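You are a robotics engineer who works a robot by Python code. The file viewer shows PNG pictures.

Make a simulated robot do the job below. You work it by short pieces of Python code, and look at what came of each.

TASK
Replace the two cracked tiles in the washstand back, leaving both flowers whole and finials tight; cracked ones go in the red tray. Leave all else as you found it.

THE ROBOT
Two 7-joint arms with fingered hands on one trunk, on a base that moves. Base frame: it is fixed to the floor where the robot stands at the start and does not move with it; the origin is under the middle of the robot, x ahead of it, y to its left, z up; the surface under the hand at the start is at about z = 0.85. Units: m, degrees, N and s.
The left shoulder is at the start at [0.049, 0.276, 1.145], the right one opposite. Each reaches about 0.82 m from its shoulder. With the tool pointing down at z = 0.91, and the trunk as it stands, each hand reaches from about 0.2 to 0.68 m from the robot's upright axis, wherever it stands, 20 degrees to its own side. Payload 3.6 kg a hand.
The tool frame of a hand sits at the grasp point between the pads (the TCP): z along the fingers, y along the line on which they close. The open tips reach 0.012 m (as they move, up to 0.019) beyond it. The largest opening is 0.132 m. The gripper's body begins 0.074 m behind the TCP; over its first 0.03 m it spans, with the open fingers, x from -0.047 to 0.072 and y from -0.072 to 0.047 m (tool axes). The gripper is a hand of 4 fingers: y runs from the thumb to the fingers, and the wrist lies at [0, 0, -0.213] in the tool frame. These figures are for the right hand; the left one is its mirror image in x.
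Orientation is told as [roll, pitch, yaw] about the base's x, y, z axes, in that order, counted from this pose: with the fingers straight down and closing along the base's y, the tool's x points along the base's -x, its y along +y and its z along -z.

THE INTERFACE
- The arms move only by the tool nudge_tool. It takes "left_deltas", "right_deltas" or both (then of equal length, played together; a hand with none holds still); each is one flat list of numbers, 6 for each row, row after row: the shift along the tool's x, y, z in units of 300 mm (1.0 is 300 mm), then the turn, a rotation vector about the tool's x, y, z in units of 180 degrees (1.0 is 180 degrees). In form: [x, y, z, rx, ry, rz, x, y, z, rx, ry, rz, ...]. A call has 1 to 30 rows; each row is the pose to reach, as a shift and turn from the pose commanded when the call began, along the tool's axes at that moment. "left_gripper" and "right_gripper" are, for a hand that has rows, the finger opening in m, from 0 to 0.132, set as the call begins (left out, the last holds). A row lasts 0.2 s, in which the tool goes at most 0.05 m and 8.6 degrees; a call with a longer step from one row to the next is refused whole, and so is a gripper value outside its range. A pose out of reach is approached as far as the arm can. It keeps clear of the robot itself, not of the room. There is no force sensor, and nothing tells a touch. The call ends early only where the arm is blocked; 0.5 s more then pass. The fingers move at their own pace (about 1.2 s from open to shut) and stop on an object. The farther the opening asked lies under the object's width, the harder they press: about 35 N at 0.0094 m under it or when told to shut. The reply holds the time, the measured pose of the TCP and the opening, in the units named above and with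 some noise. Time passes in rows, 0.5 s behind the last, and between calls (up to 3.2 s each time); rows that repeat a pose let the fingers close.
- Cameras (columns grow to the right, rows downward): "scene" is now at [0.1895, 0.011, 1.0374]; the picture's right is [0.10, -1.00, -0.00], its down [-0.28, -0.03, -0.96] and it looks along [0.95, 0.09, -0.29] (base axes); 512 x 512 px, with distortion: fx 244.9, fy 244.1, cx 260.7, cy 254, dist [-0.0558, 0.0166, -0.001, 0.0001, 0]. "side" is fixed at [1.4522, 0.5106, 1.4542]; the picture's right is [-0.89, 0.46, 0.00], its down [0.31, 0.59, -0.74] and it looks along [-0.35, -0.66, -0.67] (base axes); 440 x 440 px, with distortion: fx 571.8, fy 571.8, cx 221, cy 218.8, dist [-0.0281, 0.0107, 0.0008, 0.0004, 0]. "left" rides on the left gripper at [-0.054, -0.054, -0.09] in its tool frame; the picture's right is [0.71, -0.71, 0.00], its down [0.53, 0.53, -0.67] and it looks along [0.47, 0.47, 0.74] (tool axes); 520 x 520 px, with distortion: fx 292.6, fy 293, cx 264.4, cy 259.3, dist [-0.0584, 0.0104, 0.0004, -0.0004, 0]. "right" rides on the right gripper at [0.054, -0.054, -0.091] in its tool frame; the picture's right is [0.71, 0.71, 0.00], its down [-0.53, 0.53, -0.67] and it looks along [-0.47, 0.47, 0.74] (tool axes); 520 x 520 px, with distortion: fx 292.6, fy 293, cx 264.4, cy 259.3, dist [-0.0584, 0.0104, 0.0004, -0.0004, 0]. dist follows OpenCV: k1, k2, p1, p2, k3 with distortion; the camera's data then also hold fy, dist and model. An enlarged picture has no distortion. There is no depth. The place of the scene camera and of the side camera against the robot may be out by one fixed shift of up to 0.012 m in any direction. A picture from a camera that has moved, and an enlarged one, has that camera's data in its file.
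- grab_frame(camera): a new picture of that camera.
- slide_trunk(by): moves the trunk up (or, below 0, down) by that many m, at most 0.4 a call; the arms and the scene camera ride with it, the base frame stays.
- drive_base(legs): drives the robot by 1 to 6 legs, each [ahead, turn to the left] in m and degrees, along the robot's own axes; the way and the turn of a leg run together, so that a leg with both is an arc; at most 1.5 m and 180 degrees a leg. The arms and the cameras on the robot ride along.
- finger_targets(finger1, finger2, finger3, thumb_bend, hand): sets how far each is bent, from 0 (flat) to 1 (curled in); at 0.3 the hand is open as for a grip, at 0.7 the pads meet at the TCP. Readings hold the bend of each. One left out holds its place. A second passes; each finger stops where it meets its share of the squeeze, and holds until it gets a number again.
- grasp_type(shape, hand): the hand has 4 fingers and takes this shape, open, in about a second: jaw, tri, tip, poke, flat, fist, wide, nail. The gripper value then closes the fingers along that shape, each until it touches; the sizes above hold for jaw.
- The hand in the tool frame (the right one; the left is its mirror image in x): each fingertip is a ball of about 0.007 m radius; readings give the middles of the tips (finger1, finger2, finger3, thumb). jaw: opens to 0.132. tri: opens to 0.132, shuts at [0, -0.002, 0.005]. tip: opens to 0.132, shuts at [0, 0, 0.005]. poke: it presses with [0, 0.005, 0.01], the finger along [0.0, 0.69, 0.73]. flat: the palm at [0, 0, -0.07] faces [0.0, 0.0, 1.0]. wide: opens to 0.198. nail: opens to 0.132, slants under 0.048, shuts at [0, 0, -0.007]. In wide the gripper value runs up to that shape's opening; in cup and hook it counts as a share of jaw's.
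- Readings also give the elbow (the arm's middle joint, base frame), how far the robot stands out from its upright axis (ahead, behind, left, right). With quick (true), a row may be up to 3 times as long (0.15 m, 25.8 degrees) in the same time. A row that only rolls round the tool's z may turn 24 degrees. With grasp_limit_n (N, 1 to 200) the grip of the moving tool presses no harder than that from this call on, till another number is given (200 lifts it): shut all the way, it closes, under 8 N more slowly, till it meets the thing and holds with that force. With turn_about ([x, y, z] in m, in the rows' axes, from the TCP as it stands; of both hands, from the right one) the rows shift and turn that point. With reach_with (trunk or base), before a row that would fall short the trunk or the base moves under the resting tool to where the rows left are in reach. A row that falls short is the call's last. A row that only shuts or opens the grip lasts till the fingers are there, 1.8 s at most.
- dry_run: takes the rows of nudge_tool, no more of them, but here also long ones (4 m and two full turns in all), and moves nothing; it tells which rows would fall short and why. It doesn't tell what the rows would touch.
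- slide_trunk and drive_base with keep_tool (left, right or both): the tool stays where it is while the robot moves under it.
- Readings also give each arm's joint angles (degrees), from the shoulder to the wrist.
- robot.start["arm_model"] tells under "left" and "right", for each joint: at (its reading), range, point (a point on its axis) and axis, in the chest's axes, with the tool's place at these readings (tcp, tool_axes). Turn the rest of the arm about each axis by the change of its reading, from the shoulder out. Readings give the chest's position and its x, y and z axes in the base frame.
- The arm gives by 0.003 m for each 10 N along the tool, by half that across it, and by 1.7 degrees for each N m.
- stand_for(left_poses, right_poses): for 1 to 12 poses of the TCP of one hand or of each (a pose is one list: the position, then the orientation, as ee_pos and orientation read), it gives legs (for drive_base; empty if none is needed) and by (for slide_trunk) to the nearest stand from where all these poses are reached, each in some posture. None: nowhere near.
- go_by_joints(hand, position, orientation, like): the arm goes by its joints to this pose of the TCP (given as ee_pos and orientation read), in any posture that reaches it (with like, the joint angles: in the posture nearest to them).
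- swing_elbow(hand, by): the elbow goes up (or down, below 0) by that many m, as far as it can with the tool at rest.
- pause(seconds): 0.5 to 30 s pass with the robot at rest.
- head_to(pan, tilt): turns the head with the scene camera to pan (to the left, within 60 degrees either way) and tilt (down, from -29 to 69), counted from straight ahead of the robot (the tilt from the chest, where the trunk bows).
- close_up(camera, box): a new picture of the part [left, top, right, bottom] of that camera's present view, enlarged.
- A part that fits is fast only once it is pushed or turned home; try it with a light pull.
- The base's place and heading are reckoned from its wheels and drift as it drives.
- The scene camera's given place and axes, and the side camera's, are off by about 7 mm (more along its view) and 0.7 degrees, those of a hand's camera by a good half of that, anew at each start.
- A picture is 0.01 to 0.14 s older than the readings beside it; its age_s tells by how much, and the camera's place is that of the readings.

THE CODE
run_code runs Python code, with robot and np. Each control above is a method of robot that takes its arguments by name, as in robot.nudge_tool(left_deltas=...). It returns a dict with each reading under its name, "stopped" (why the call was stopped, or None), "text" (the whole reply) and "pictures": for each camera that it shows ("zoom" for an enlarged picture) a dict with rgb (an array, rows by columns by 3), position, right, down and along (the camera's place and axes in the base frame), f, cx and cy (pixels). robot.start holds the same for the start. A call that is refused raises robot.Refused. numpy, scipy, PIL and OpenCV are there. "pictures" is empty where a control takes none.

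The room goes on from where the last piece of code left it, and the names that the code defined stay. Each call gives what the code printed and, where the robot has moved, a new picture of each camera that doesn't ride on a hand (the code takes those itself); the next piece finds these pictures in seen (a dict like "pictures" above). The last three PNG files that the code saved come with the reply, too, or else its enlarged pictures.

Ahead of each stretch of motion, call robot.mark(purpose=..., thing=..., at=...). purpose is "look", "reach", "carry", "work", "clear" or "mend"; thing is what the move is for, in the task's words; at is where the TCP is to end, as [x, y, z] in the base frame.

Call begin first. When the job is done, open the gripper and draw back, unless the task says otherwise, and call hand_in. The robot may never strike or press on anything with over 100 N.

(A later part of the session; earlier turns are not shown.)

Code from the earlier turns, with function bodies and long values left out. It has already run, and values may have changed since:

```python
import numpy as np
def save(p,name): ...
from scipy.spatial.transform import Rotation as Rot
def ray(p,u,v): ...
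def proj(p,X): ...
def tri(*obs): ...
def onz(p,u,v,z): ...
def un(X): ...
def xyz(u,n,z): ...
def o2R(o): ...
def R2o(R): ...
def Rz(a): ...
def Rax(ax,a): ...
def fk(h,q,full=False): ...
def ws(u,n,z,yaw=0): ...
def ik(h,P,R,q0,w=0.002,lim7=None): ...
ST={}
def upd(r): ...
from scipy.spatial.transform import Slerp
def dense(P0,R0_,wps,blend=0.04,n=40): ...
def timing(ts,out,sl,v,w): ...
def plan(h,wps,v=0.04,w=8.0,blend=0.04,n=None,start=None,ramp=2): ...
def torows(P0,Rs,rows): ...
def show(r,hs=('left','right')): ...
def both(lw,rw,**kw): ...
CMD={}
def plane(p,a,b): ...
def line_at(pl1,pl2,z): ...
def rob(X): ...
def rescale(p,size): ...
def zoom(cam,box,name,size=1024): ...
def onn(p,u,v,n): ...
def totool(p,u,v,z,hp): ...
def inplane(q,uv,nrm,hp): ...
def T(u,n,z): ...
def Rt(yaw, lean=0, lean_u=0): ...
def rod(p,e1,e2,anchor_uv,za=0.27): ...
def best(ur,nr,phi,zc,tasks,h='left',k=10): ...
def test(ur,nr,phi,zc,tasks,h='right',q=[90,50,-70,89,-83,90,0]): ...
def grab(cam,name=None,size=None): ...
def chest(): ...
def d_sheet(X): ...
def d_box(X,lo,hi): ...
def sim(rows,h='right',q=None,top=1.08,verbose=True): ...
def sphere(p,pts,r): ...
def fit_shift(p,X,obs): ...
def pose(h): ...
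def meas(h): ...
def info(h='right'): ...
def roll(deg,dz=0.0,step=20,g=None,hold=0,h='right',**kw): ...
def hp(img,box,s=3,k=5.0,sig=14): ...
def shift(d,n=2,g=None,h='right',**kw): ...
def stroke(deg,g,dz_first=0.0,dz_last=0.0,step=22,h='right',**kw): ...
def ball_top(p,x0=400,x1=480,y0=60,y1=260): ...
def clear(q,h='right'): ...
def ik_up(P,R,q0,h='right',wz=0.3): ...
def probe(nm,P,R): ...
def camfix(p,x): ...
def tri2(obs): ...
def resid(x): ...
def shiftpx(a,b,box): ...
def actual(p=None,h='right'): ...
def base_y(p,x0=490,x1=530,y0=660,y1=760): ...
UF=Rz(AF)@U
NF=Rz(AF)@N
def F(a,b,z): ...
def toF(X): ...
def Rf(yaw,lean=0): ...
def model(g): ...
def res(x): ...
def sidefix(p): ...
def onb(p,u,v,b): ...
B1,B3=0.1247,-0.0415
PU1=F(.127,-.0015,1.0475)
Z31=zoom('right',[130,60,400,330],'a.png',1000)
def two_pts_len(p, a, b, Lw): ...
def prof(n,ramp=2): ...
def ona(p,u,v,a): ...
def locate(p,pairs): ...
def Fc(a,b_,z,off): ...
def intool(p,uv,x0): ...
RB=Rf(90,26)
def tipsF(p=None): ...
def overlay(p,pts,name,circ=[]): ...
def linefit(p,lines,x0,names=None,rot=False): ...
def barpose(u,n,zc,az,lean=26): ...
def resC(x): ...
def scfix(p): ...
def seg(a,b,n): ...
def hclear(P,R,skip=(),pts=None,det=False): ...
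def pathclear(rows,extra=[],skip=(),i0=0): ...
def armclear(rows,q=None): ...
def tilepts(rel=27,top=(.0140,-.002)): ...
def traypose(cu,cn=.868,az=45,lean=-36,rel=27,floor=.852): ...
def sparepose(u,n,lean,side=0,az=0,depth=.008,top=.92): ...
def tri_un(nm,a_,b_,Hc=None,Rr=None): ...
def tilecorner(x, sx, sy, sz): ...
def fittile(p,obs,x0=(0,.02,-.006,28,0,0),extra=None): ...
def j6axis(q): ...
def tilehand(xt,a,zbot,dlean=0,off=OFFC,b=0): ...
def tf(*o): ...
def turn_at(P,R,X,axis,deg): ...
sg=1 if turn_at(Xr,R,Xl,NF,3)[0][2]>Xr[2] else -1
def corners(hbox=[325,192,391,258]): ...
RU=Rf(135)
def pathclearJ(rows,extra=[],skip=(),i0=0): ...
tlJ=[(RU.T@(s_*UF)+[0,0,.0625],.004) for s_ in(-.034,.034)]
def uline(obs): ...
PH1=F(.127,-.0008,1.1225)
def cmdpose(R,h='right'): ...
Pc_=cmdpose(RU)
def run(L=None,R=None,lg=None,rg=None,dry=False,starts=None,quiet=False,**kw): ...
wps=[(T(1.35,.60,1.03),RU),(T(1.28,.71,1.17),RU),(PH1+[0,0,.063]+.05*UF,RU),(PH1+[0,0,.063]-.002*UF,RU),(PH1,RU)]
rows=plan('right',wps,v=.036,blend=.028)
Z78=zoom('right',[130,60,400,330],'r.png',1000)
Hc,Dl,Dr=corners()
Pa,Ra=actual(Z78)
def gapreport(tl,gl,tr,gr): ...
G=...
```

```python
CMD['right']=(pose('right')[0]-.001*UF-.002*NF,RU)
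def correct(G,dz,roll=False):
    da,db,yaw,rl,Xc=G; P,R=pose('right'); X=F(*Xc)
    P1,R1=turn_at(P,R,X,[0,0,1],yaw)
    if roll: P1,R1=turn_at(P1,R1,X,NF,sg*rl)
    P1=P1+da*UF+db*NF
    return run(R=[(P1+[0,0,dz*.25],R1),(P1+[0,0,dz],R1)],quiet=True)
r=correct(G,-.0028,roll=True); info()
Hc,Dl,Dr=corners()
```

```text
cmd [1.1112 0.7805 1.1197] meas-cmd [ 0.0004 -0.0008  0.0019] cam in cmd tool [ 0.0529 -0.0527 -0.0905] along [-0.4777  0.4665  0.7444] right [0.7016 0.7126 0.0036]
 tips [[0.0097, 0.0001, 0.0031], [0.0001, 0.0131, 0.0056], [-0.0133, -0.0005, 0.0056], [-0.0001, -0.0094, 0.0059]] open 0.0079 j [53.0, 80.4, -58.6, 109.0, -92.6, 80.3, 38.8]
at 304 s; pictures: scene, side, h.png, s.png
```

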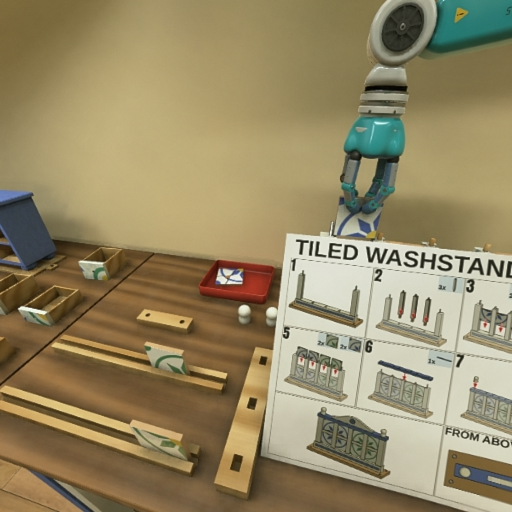

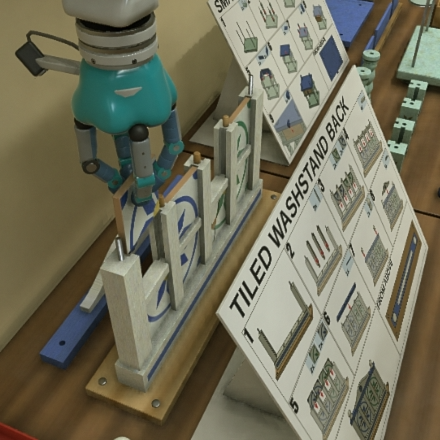

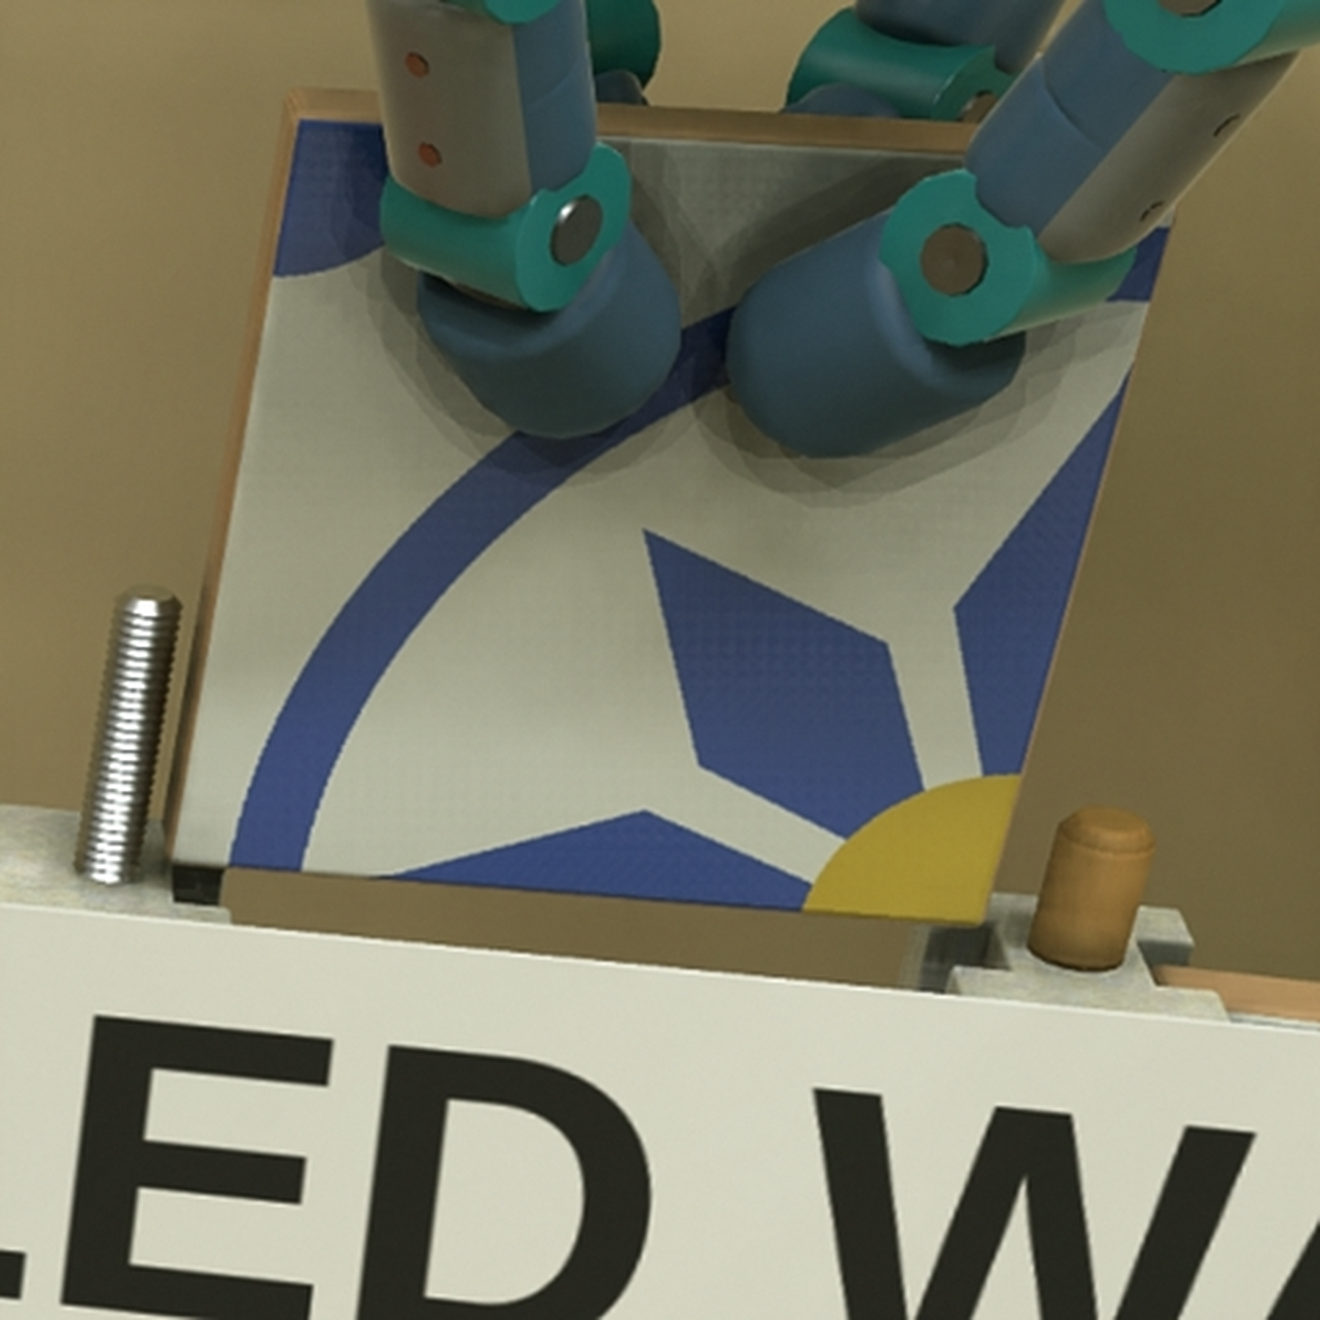

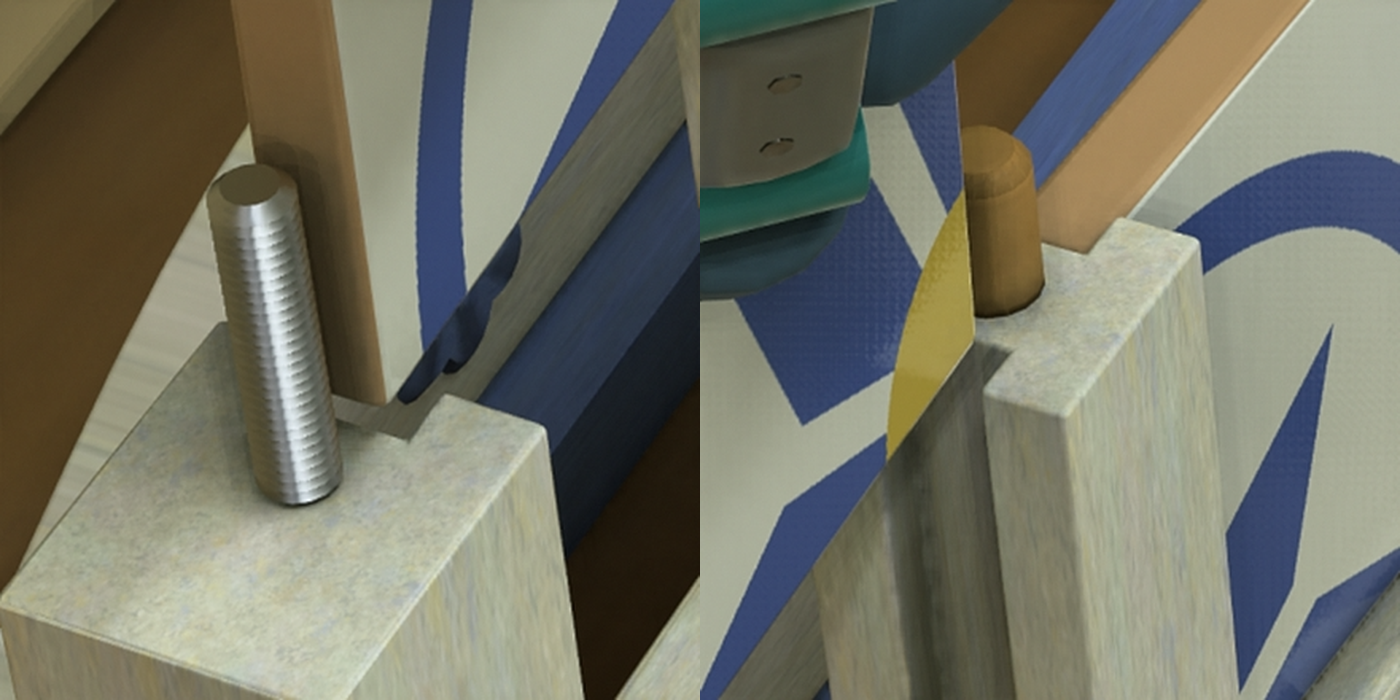

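```python
G=gapreport(((Hc,172,864),(Dl,388,407)),((Hc,172,902),(Dl,411,440)),((Hc,981,925),(Dr,275,339)),((Hc,1010,972),(Dr,313,348)))
```

```text
left [ 0.1614 -0.0046  1.0599] d [0.5 1.1 3.2] right [ 0.0929 -0.002   1.0603] d [3.2 1.1 3.5]
move a -1.8 b -0.1 yaw -0.02 (left higher by -0.21 deg) play 2.7
at 304 s; pictures: none, as the robot has not moved
```

```python
P,R=pose('right'); P1=P-.0012*UF
r=run(R=[(P1+[0,0,-.0005],R),(P1+[0,0,-.002],R)],quiet=True); info()
Hc,Dl,Dr=corners()
```

```text
cmd [1.11   0.7804 1.1177] meas-cmd [-0.0006  0.0014  0.0014] cam in cmd tool [ 0.0546 -0.0534 -0.0906] along [-0.4776  0.4667  0.7444] right [0.7007 0.7135 0.0021]
 tips [[0.0097, 0.0001, 0.0031], [0.0001, 0.0131, 0.0056], [-0.0133, -0.0005, 0.0056], [-0.0001, -0.0094, 0.0059]] open 0.008 j [52.7, 80.6, -58.7, 108.9, -92.7, 80.1, 38.5]
at 305 s; pictures: scene, side, h.png, s.png
```

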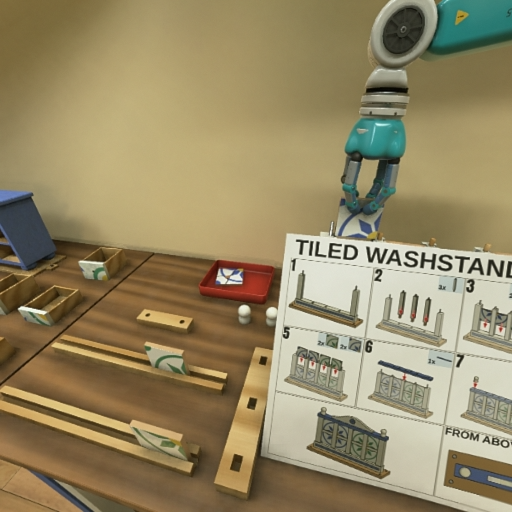

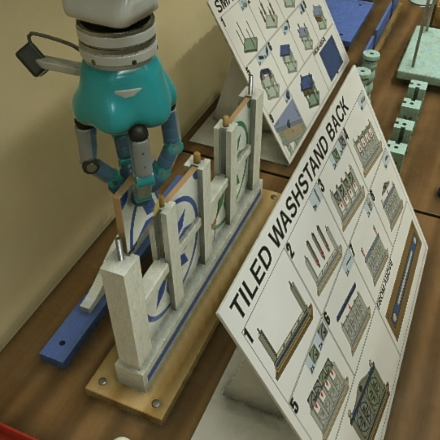

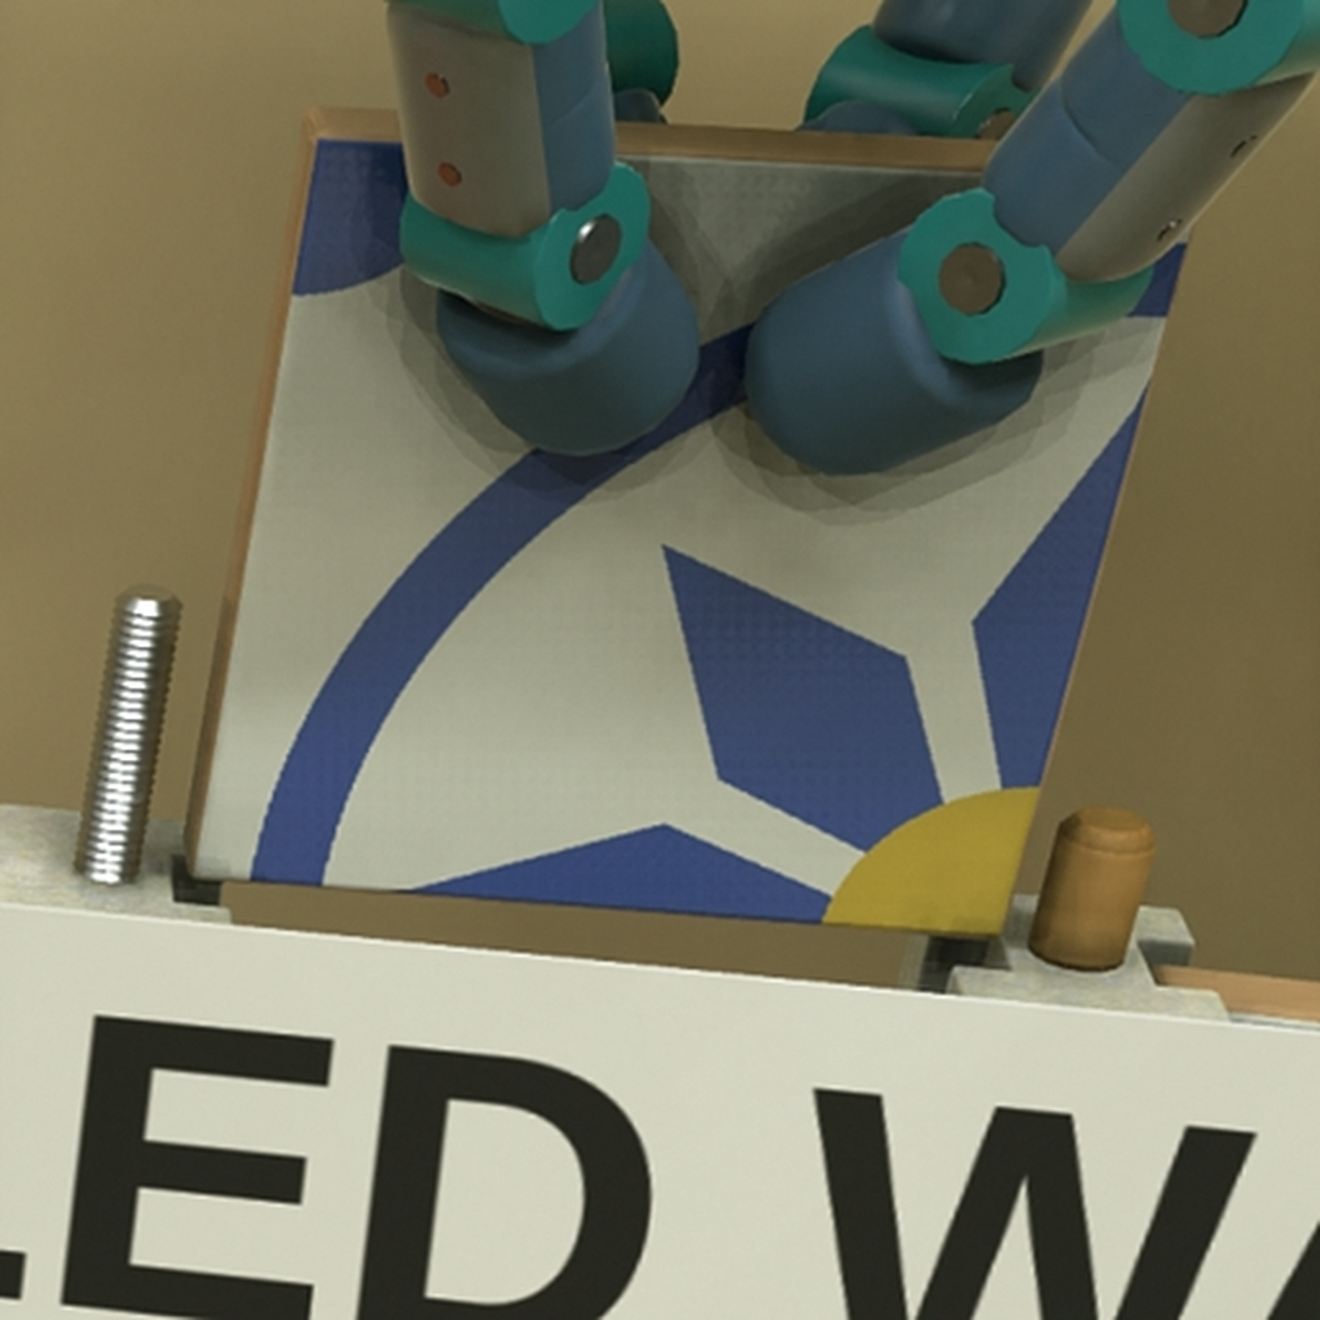

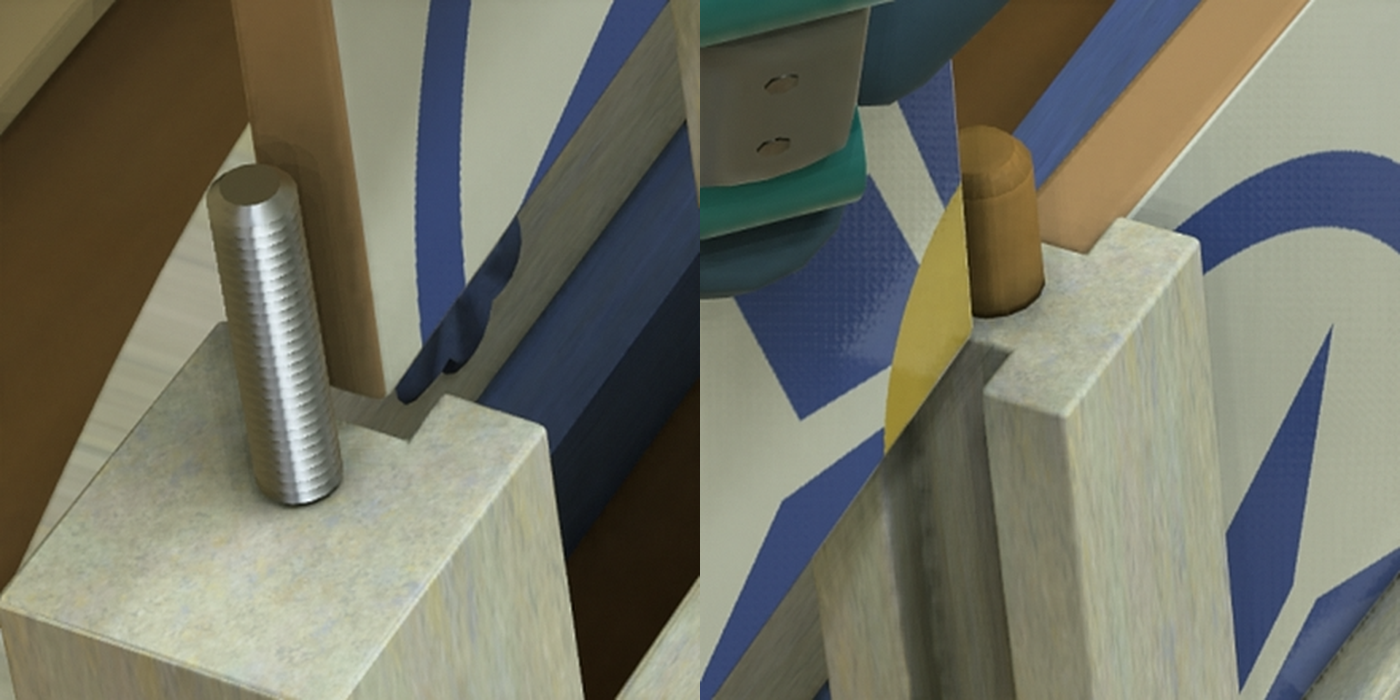

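```python
G=gapreport(((Hc,193,877),(Dl,387,399)),((Hc,172,902),(Dl,411,440)),((Hc,1001,937),(Dr,273,331)),((Hc,1010,972),(Dr,313,348)))
```

```text
left [ 0.1592 -0.003   1.0581] d [-1.6  2.6  1.4] right [ 0.0906 -0.0004  1.0586] d [0.9 2.6 1.8]
move a 0.4 b -1.6 yaw 0.01 (left higher by -0.37 deg) play 2.6
at 305 s; pictures: none, as the robot has not moved
```

```python
P,R=pose('right'); P1=P-.0011*NF
r=run(R=[(P1+[0,0,-.0003],R),(P1+[0,0,-.001],R),(P1+[0,0,-.003],R),(P1+[0,0,-.0055],R)],quiet=True); info()
Hc,Dl,Dr=corners(); Z79=zoom('right',[130,60,400,330],'r.png',1000)
```

```text
cmd [1.11   0.7793 1.1122] meas-cmd [-0.0004  0.0004 -0.0004] cam in cmd tool [ 0.0547 -0.0529 -0.0907] along [-0.4767  0.4684  0.7439] right [0.7014 0.7128 0.0006]
 tips [[0.0097, 0.0001, 0.0031], [0.0001, 0.0131, 0.0056], [-0.0133, -0.0005, 0.0056], [-0.0001, -0.0094, 0.0059]] open 0.008 j [52.2, 80.0, -59.0, 108.7, -93.5, 79.5, 38.7]
at 306 s; pictures: scene, side, h.png, s.png, r.png
```

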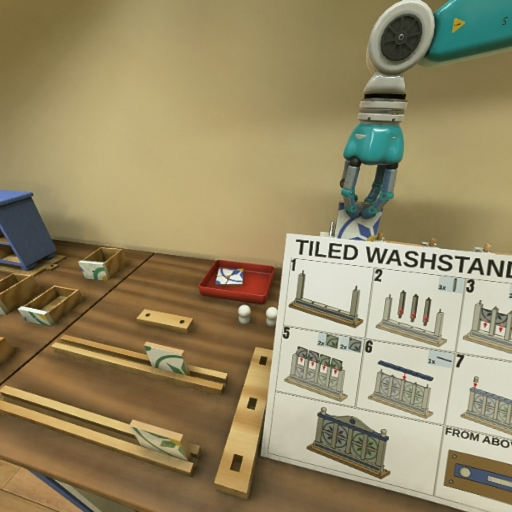

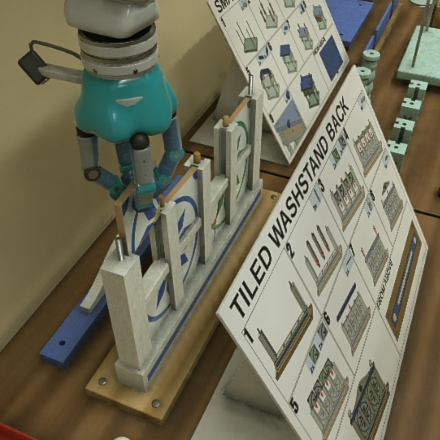

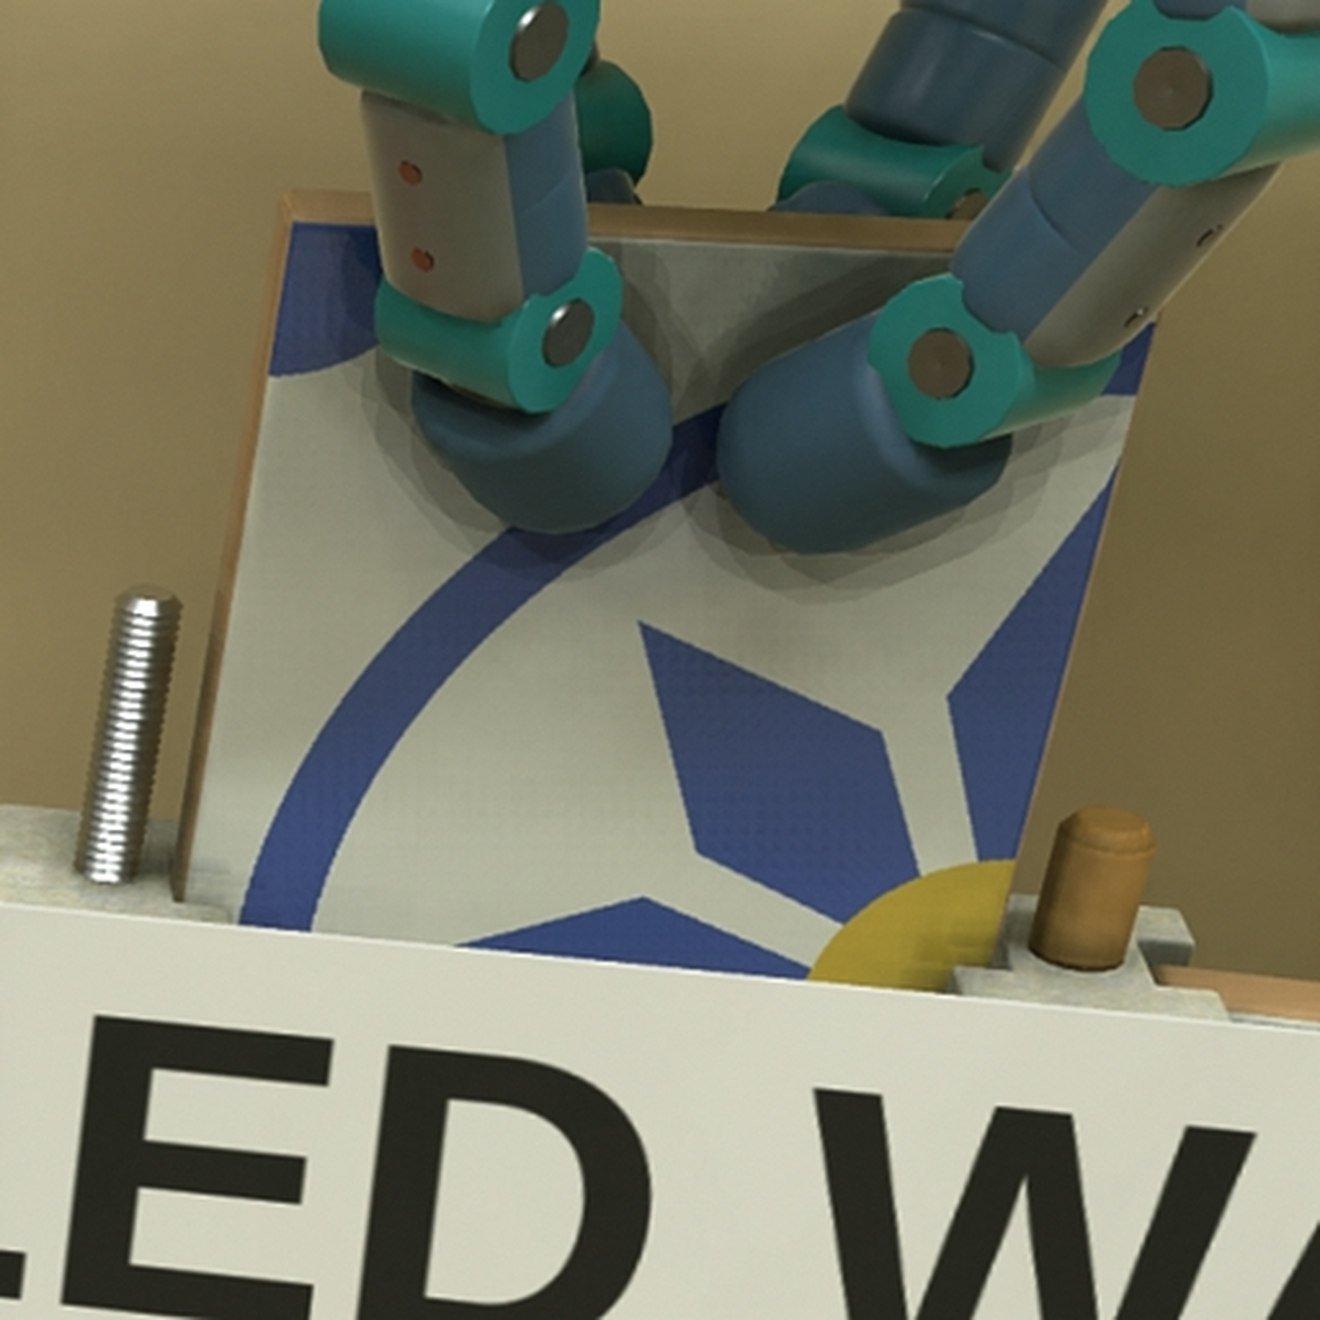

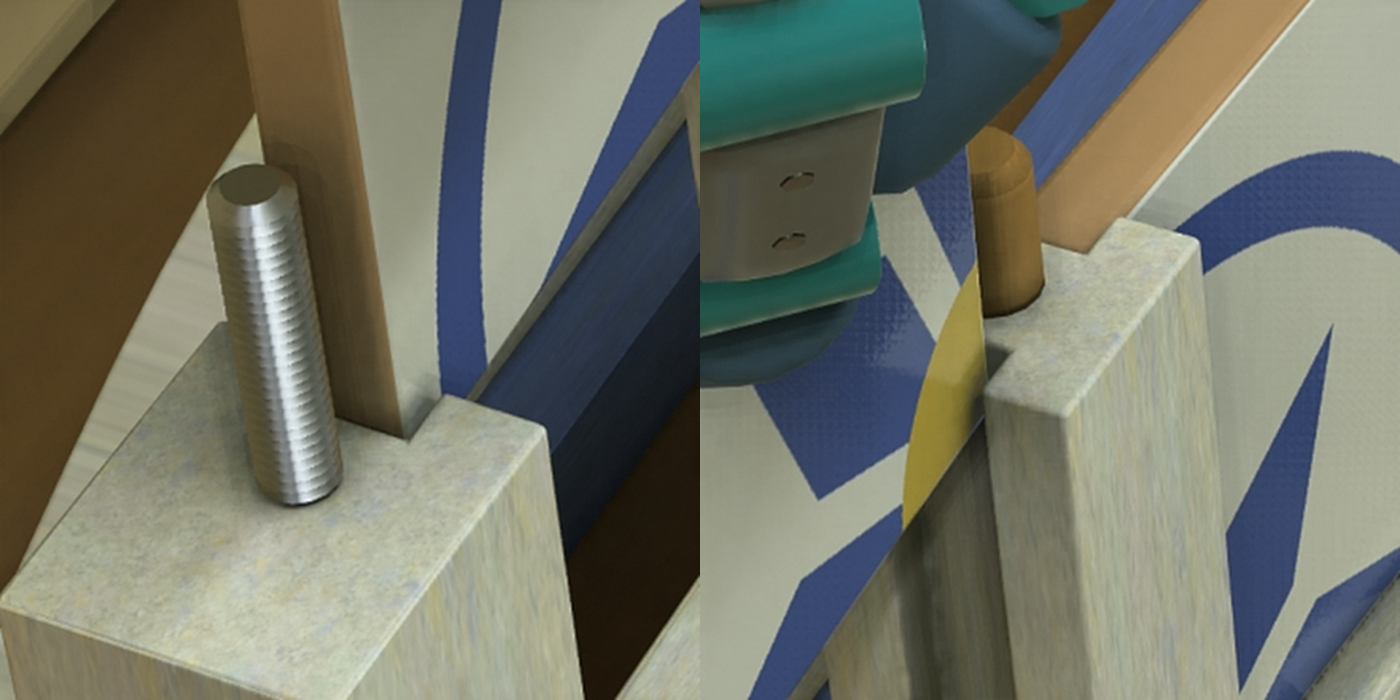

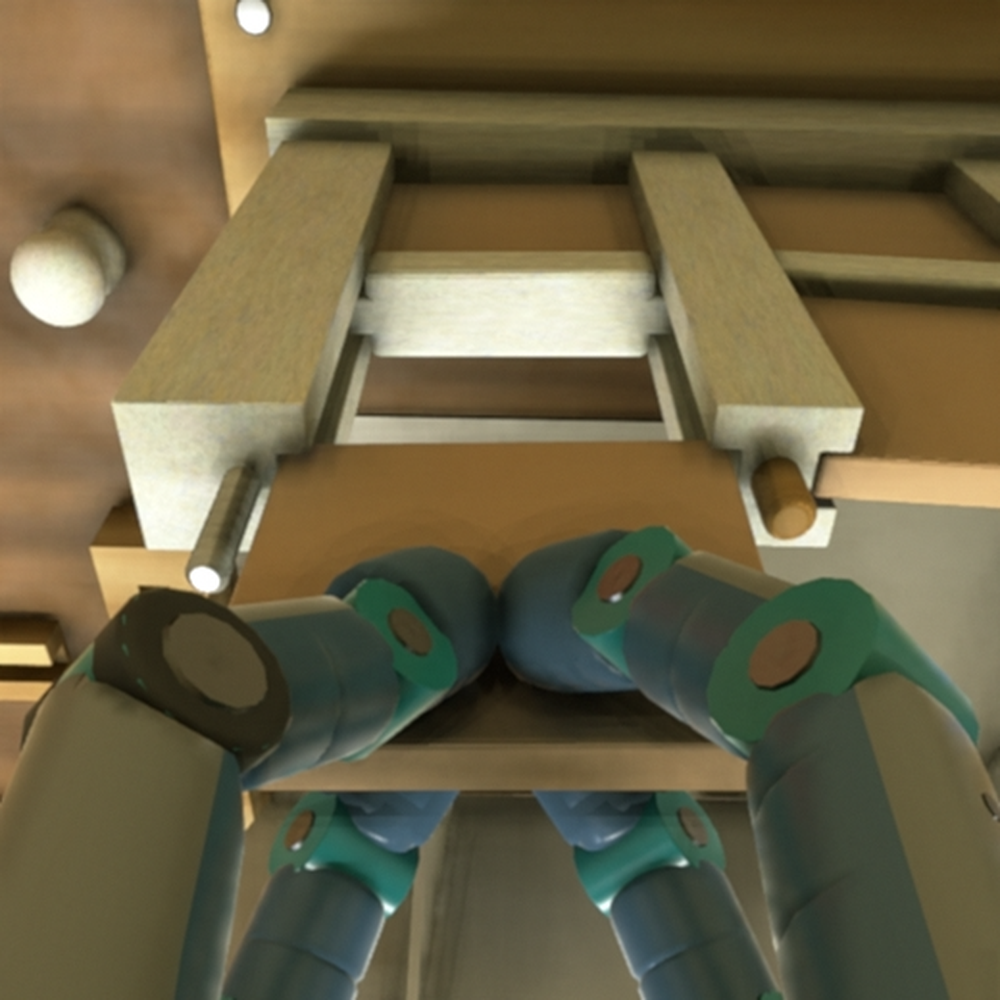

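```python
P,R=pose('right'); Pd=P+[0,0,-.066]; P1,R1=turn_at(Pd,R,F(.158,0,1.0),[0,0,1],-2.6)
rows=plan('right',[(P+[0,0,-.015],R),(P1+[0,0,.002],R1)],v=.014,blend=.01)+[(P1,R1)]
r=run(R=rows); info()
Hc,Dl,Dr=corners(); Z80=zoom('right',[130,60,400,330],'r.png',1000)
```

```text
t 308.3 stopped None
right unz [1.1111 0.7797 1.0453] ori [-0.7 -0.6 83.2] open 0.0082 jaw bend [0.69, 0.67, 0.66, 0.69] q [47.0, 75.2, -62.1, 105.0, -100.1, 73.6, 40.9]
 cmd [1.11   0.7778 1.0462] meas-cmd [ 0.001   0.0018 -0.0009] cam in cmd tool [ 0.0541 -0.0544 -0.0906] along [-0.4741  0.47    0.7446] right [0.7047 0.7096 0.0006]
 tips [[0.0097, 0.0001, 0.0031], [0.0001, 0.0131, 0.0056], [-0.0133, -0.0005, 0.0056], [-0.0001, -0.0094, 0.0059]] open 0.0082 j [47.0, 75.2, -62.1, 105.0, -100.1, 73.6, 40.9]
at 308 s; pictures: scene, side, h.png, s.png, r.png
```

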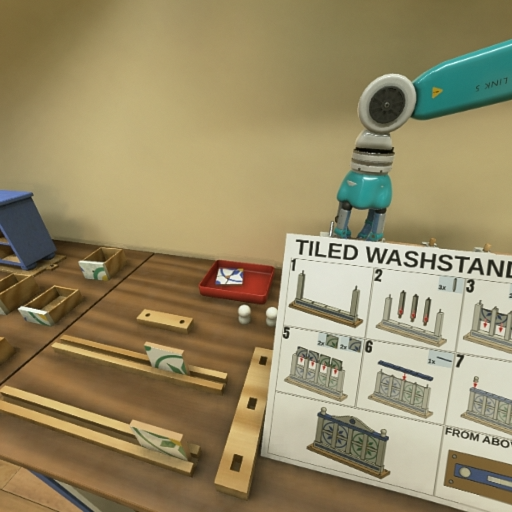

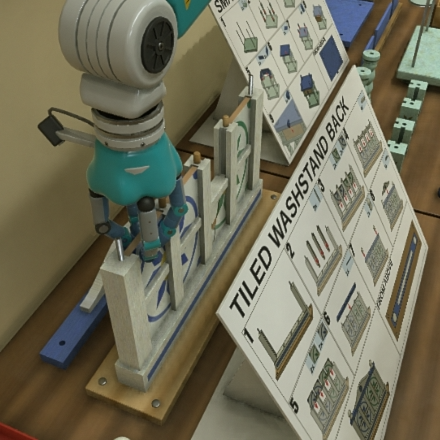

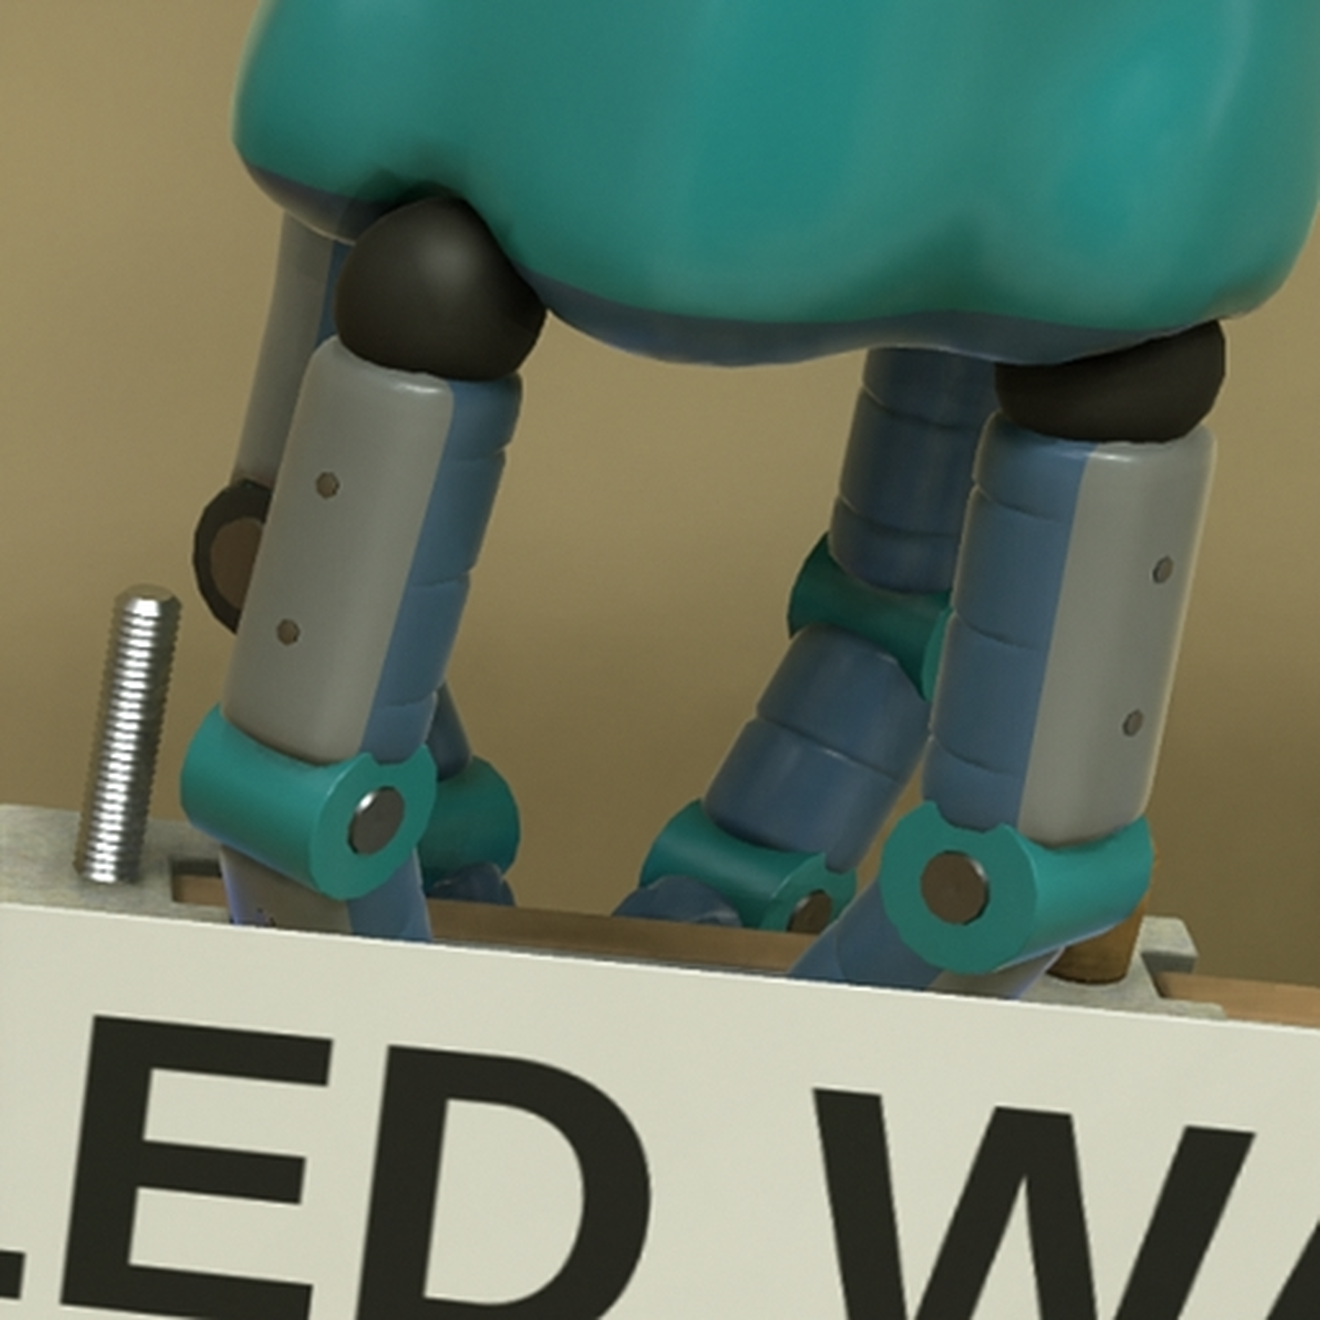

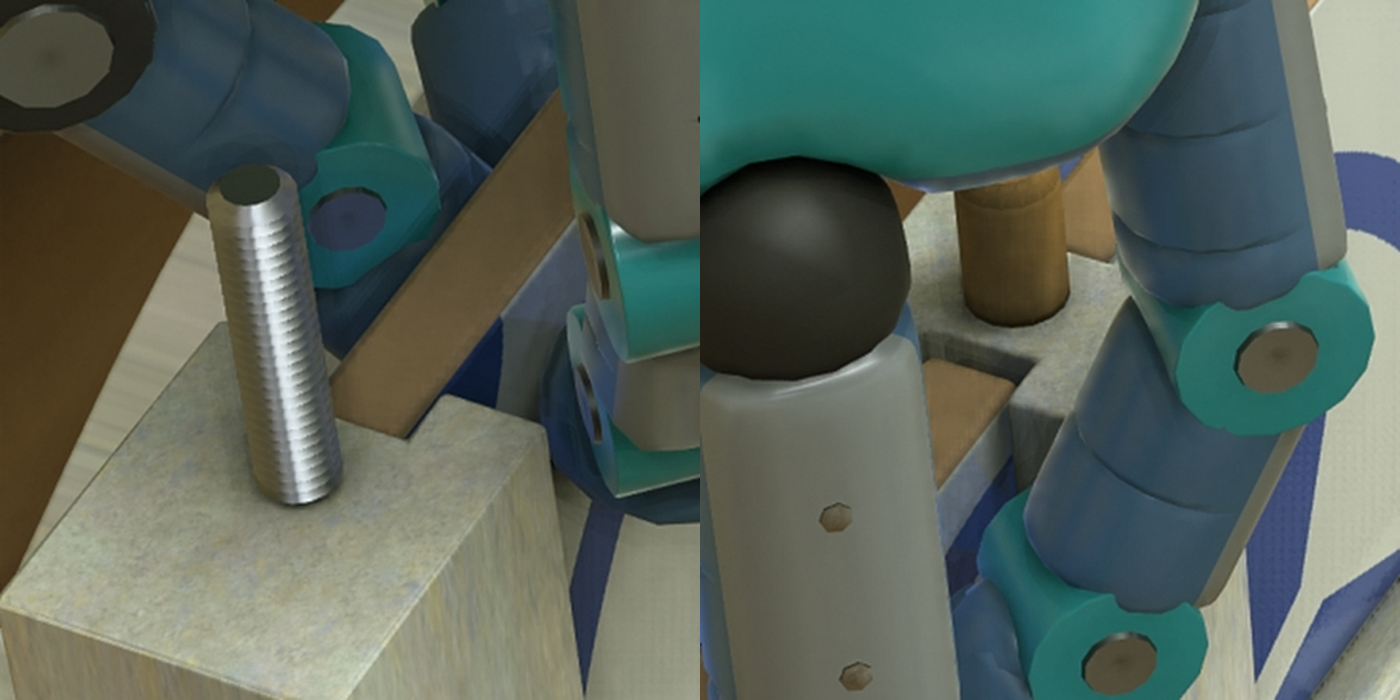

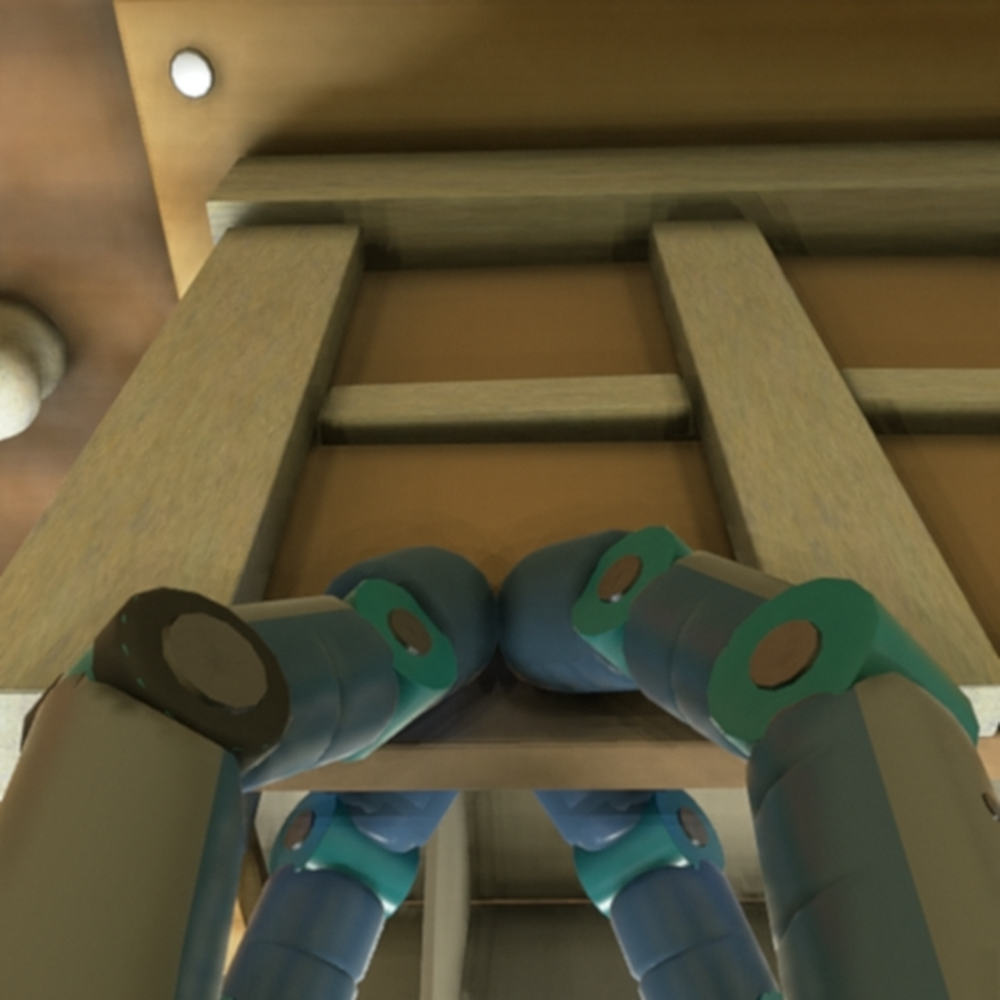

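```python
robot.mark(purpose='clear',thing='upper blue tile in bay 1',at=[float(x) for x in F(.11,.005,1.12)])
P,R=pose('right'); r=run(R=[(P,R)],rg=.04,quiet=True)
Rm=Slerp([0,1],Rot.from_matrix([R,RB]))
rows=plan('right',[(P+[0,0,.05],R),(F(.10,.005,1.122),Rm(.2).as_matrix())],v=.025,blend=.02); r=run(R=rows,quiet=True,grasp_limit_n=30)
D81=zoom('side',[80,140,220,280],'s.png',1000)
robot.mark(purpose='reach',thing='cross bar above the cracked green tile',at=[float(x) for x in F(B3+.002,.0163,.9757)])
r=upd(robot.finger_targets(hand='right',finger1=0,finger3=0,finger2=.45,thumb_bend=.788)); print(ST['right_bend'])
rows=plan('right',[(F(B3+.002,.021,1.115),RB),(F(B3+.002,.021,1.085),RB)],v=.025,blend=.025); print(len(rows),armclear(rows))
q=sim(rows,top=1.056); sim(plan('right',[(F(B3+.002,.0163,.96),RB)],start=rows[-1]),q=q,top=1.056)
r=run(R=rows); info(); print(ST['right_bend'])
R82=zoom('right',[130,90,400,360],'r.png',1000)
```

```text
[0.22, 0.45, 0.21, 0.77]
9 ((0.199, 0), np.float64(0.0), array([ 38.,  91., -61.,  86., -64.,  84.,  44.]))
end q [ 38.  91. -61.  86. -64.  84.  44.] elbow [0.7655 0.6932 1.3892] {'reach': (-0.0, 8), 'ang': (-0.0, 8), 'jmargin': (28.315, 6), 'fore-wall': (0.021, 6), 'cam-wall': (0.033, 8)}
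end q [ 33.  77. -65.  74. -70.  75.  38.] elbow [0.7935 0.7012 1.3151] {'reach': (-0.0, 5), 'ang': (-0.0, 5), 'jmargin': (31.599, 0), 'fore-wall': (0.021, 0), 'cam-wall': (0.033, 0)}
t 314.8 stopped None
right unz [0.9451 0.7992 1.0859] ori [26.  -0.2 38.9] open 0.0837 fingers bend [0.01, 0.45, 0.0, 0.77] q [37.4, 91.2, -59.6, 86.5, -64.2, 84.3, 43.9]
 cmd [0.9453 0.7976 1.085 ] meas-cmd [-0.0001  0.0016  0.0009] cam in cmd tool [ 0.0538 -0.0544 -0.0892] along [-0.4786  0.4705  0.7412] right [0.7047 0.7096 0.0045]
 tips [[0.0977, 0.0009, -0.0129], [0.0001, 0.0479, 0.0057], [-0.0988, -0.0003, -0.0116], [0.0, 0.0055, -0.0033]] open 0.0837 j [37.4, 91.2, -59.6, 86.5, -64.2, 84.3, 43.9]
[0.01, 0.45, 0.0, 0.77]
at 315 s; pictures: scene, side, s.png, r.png
```

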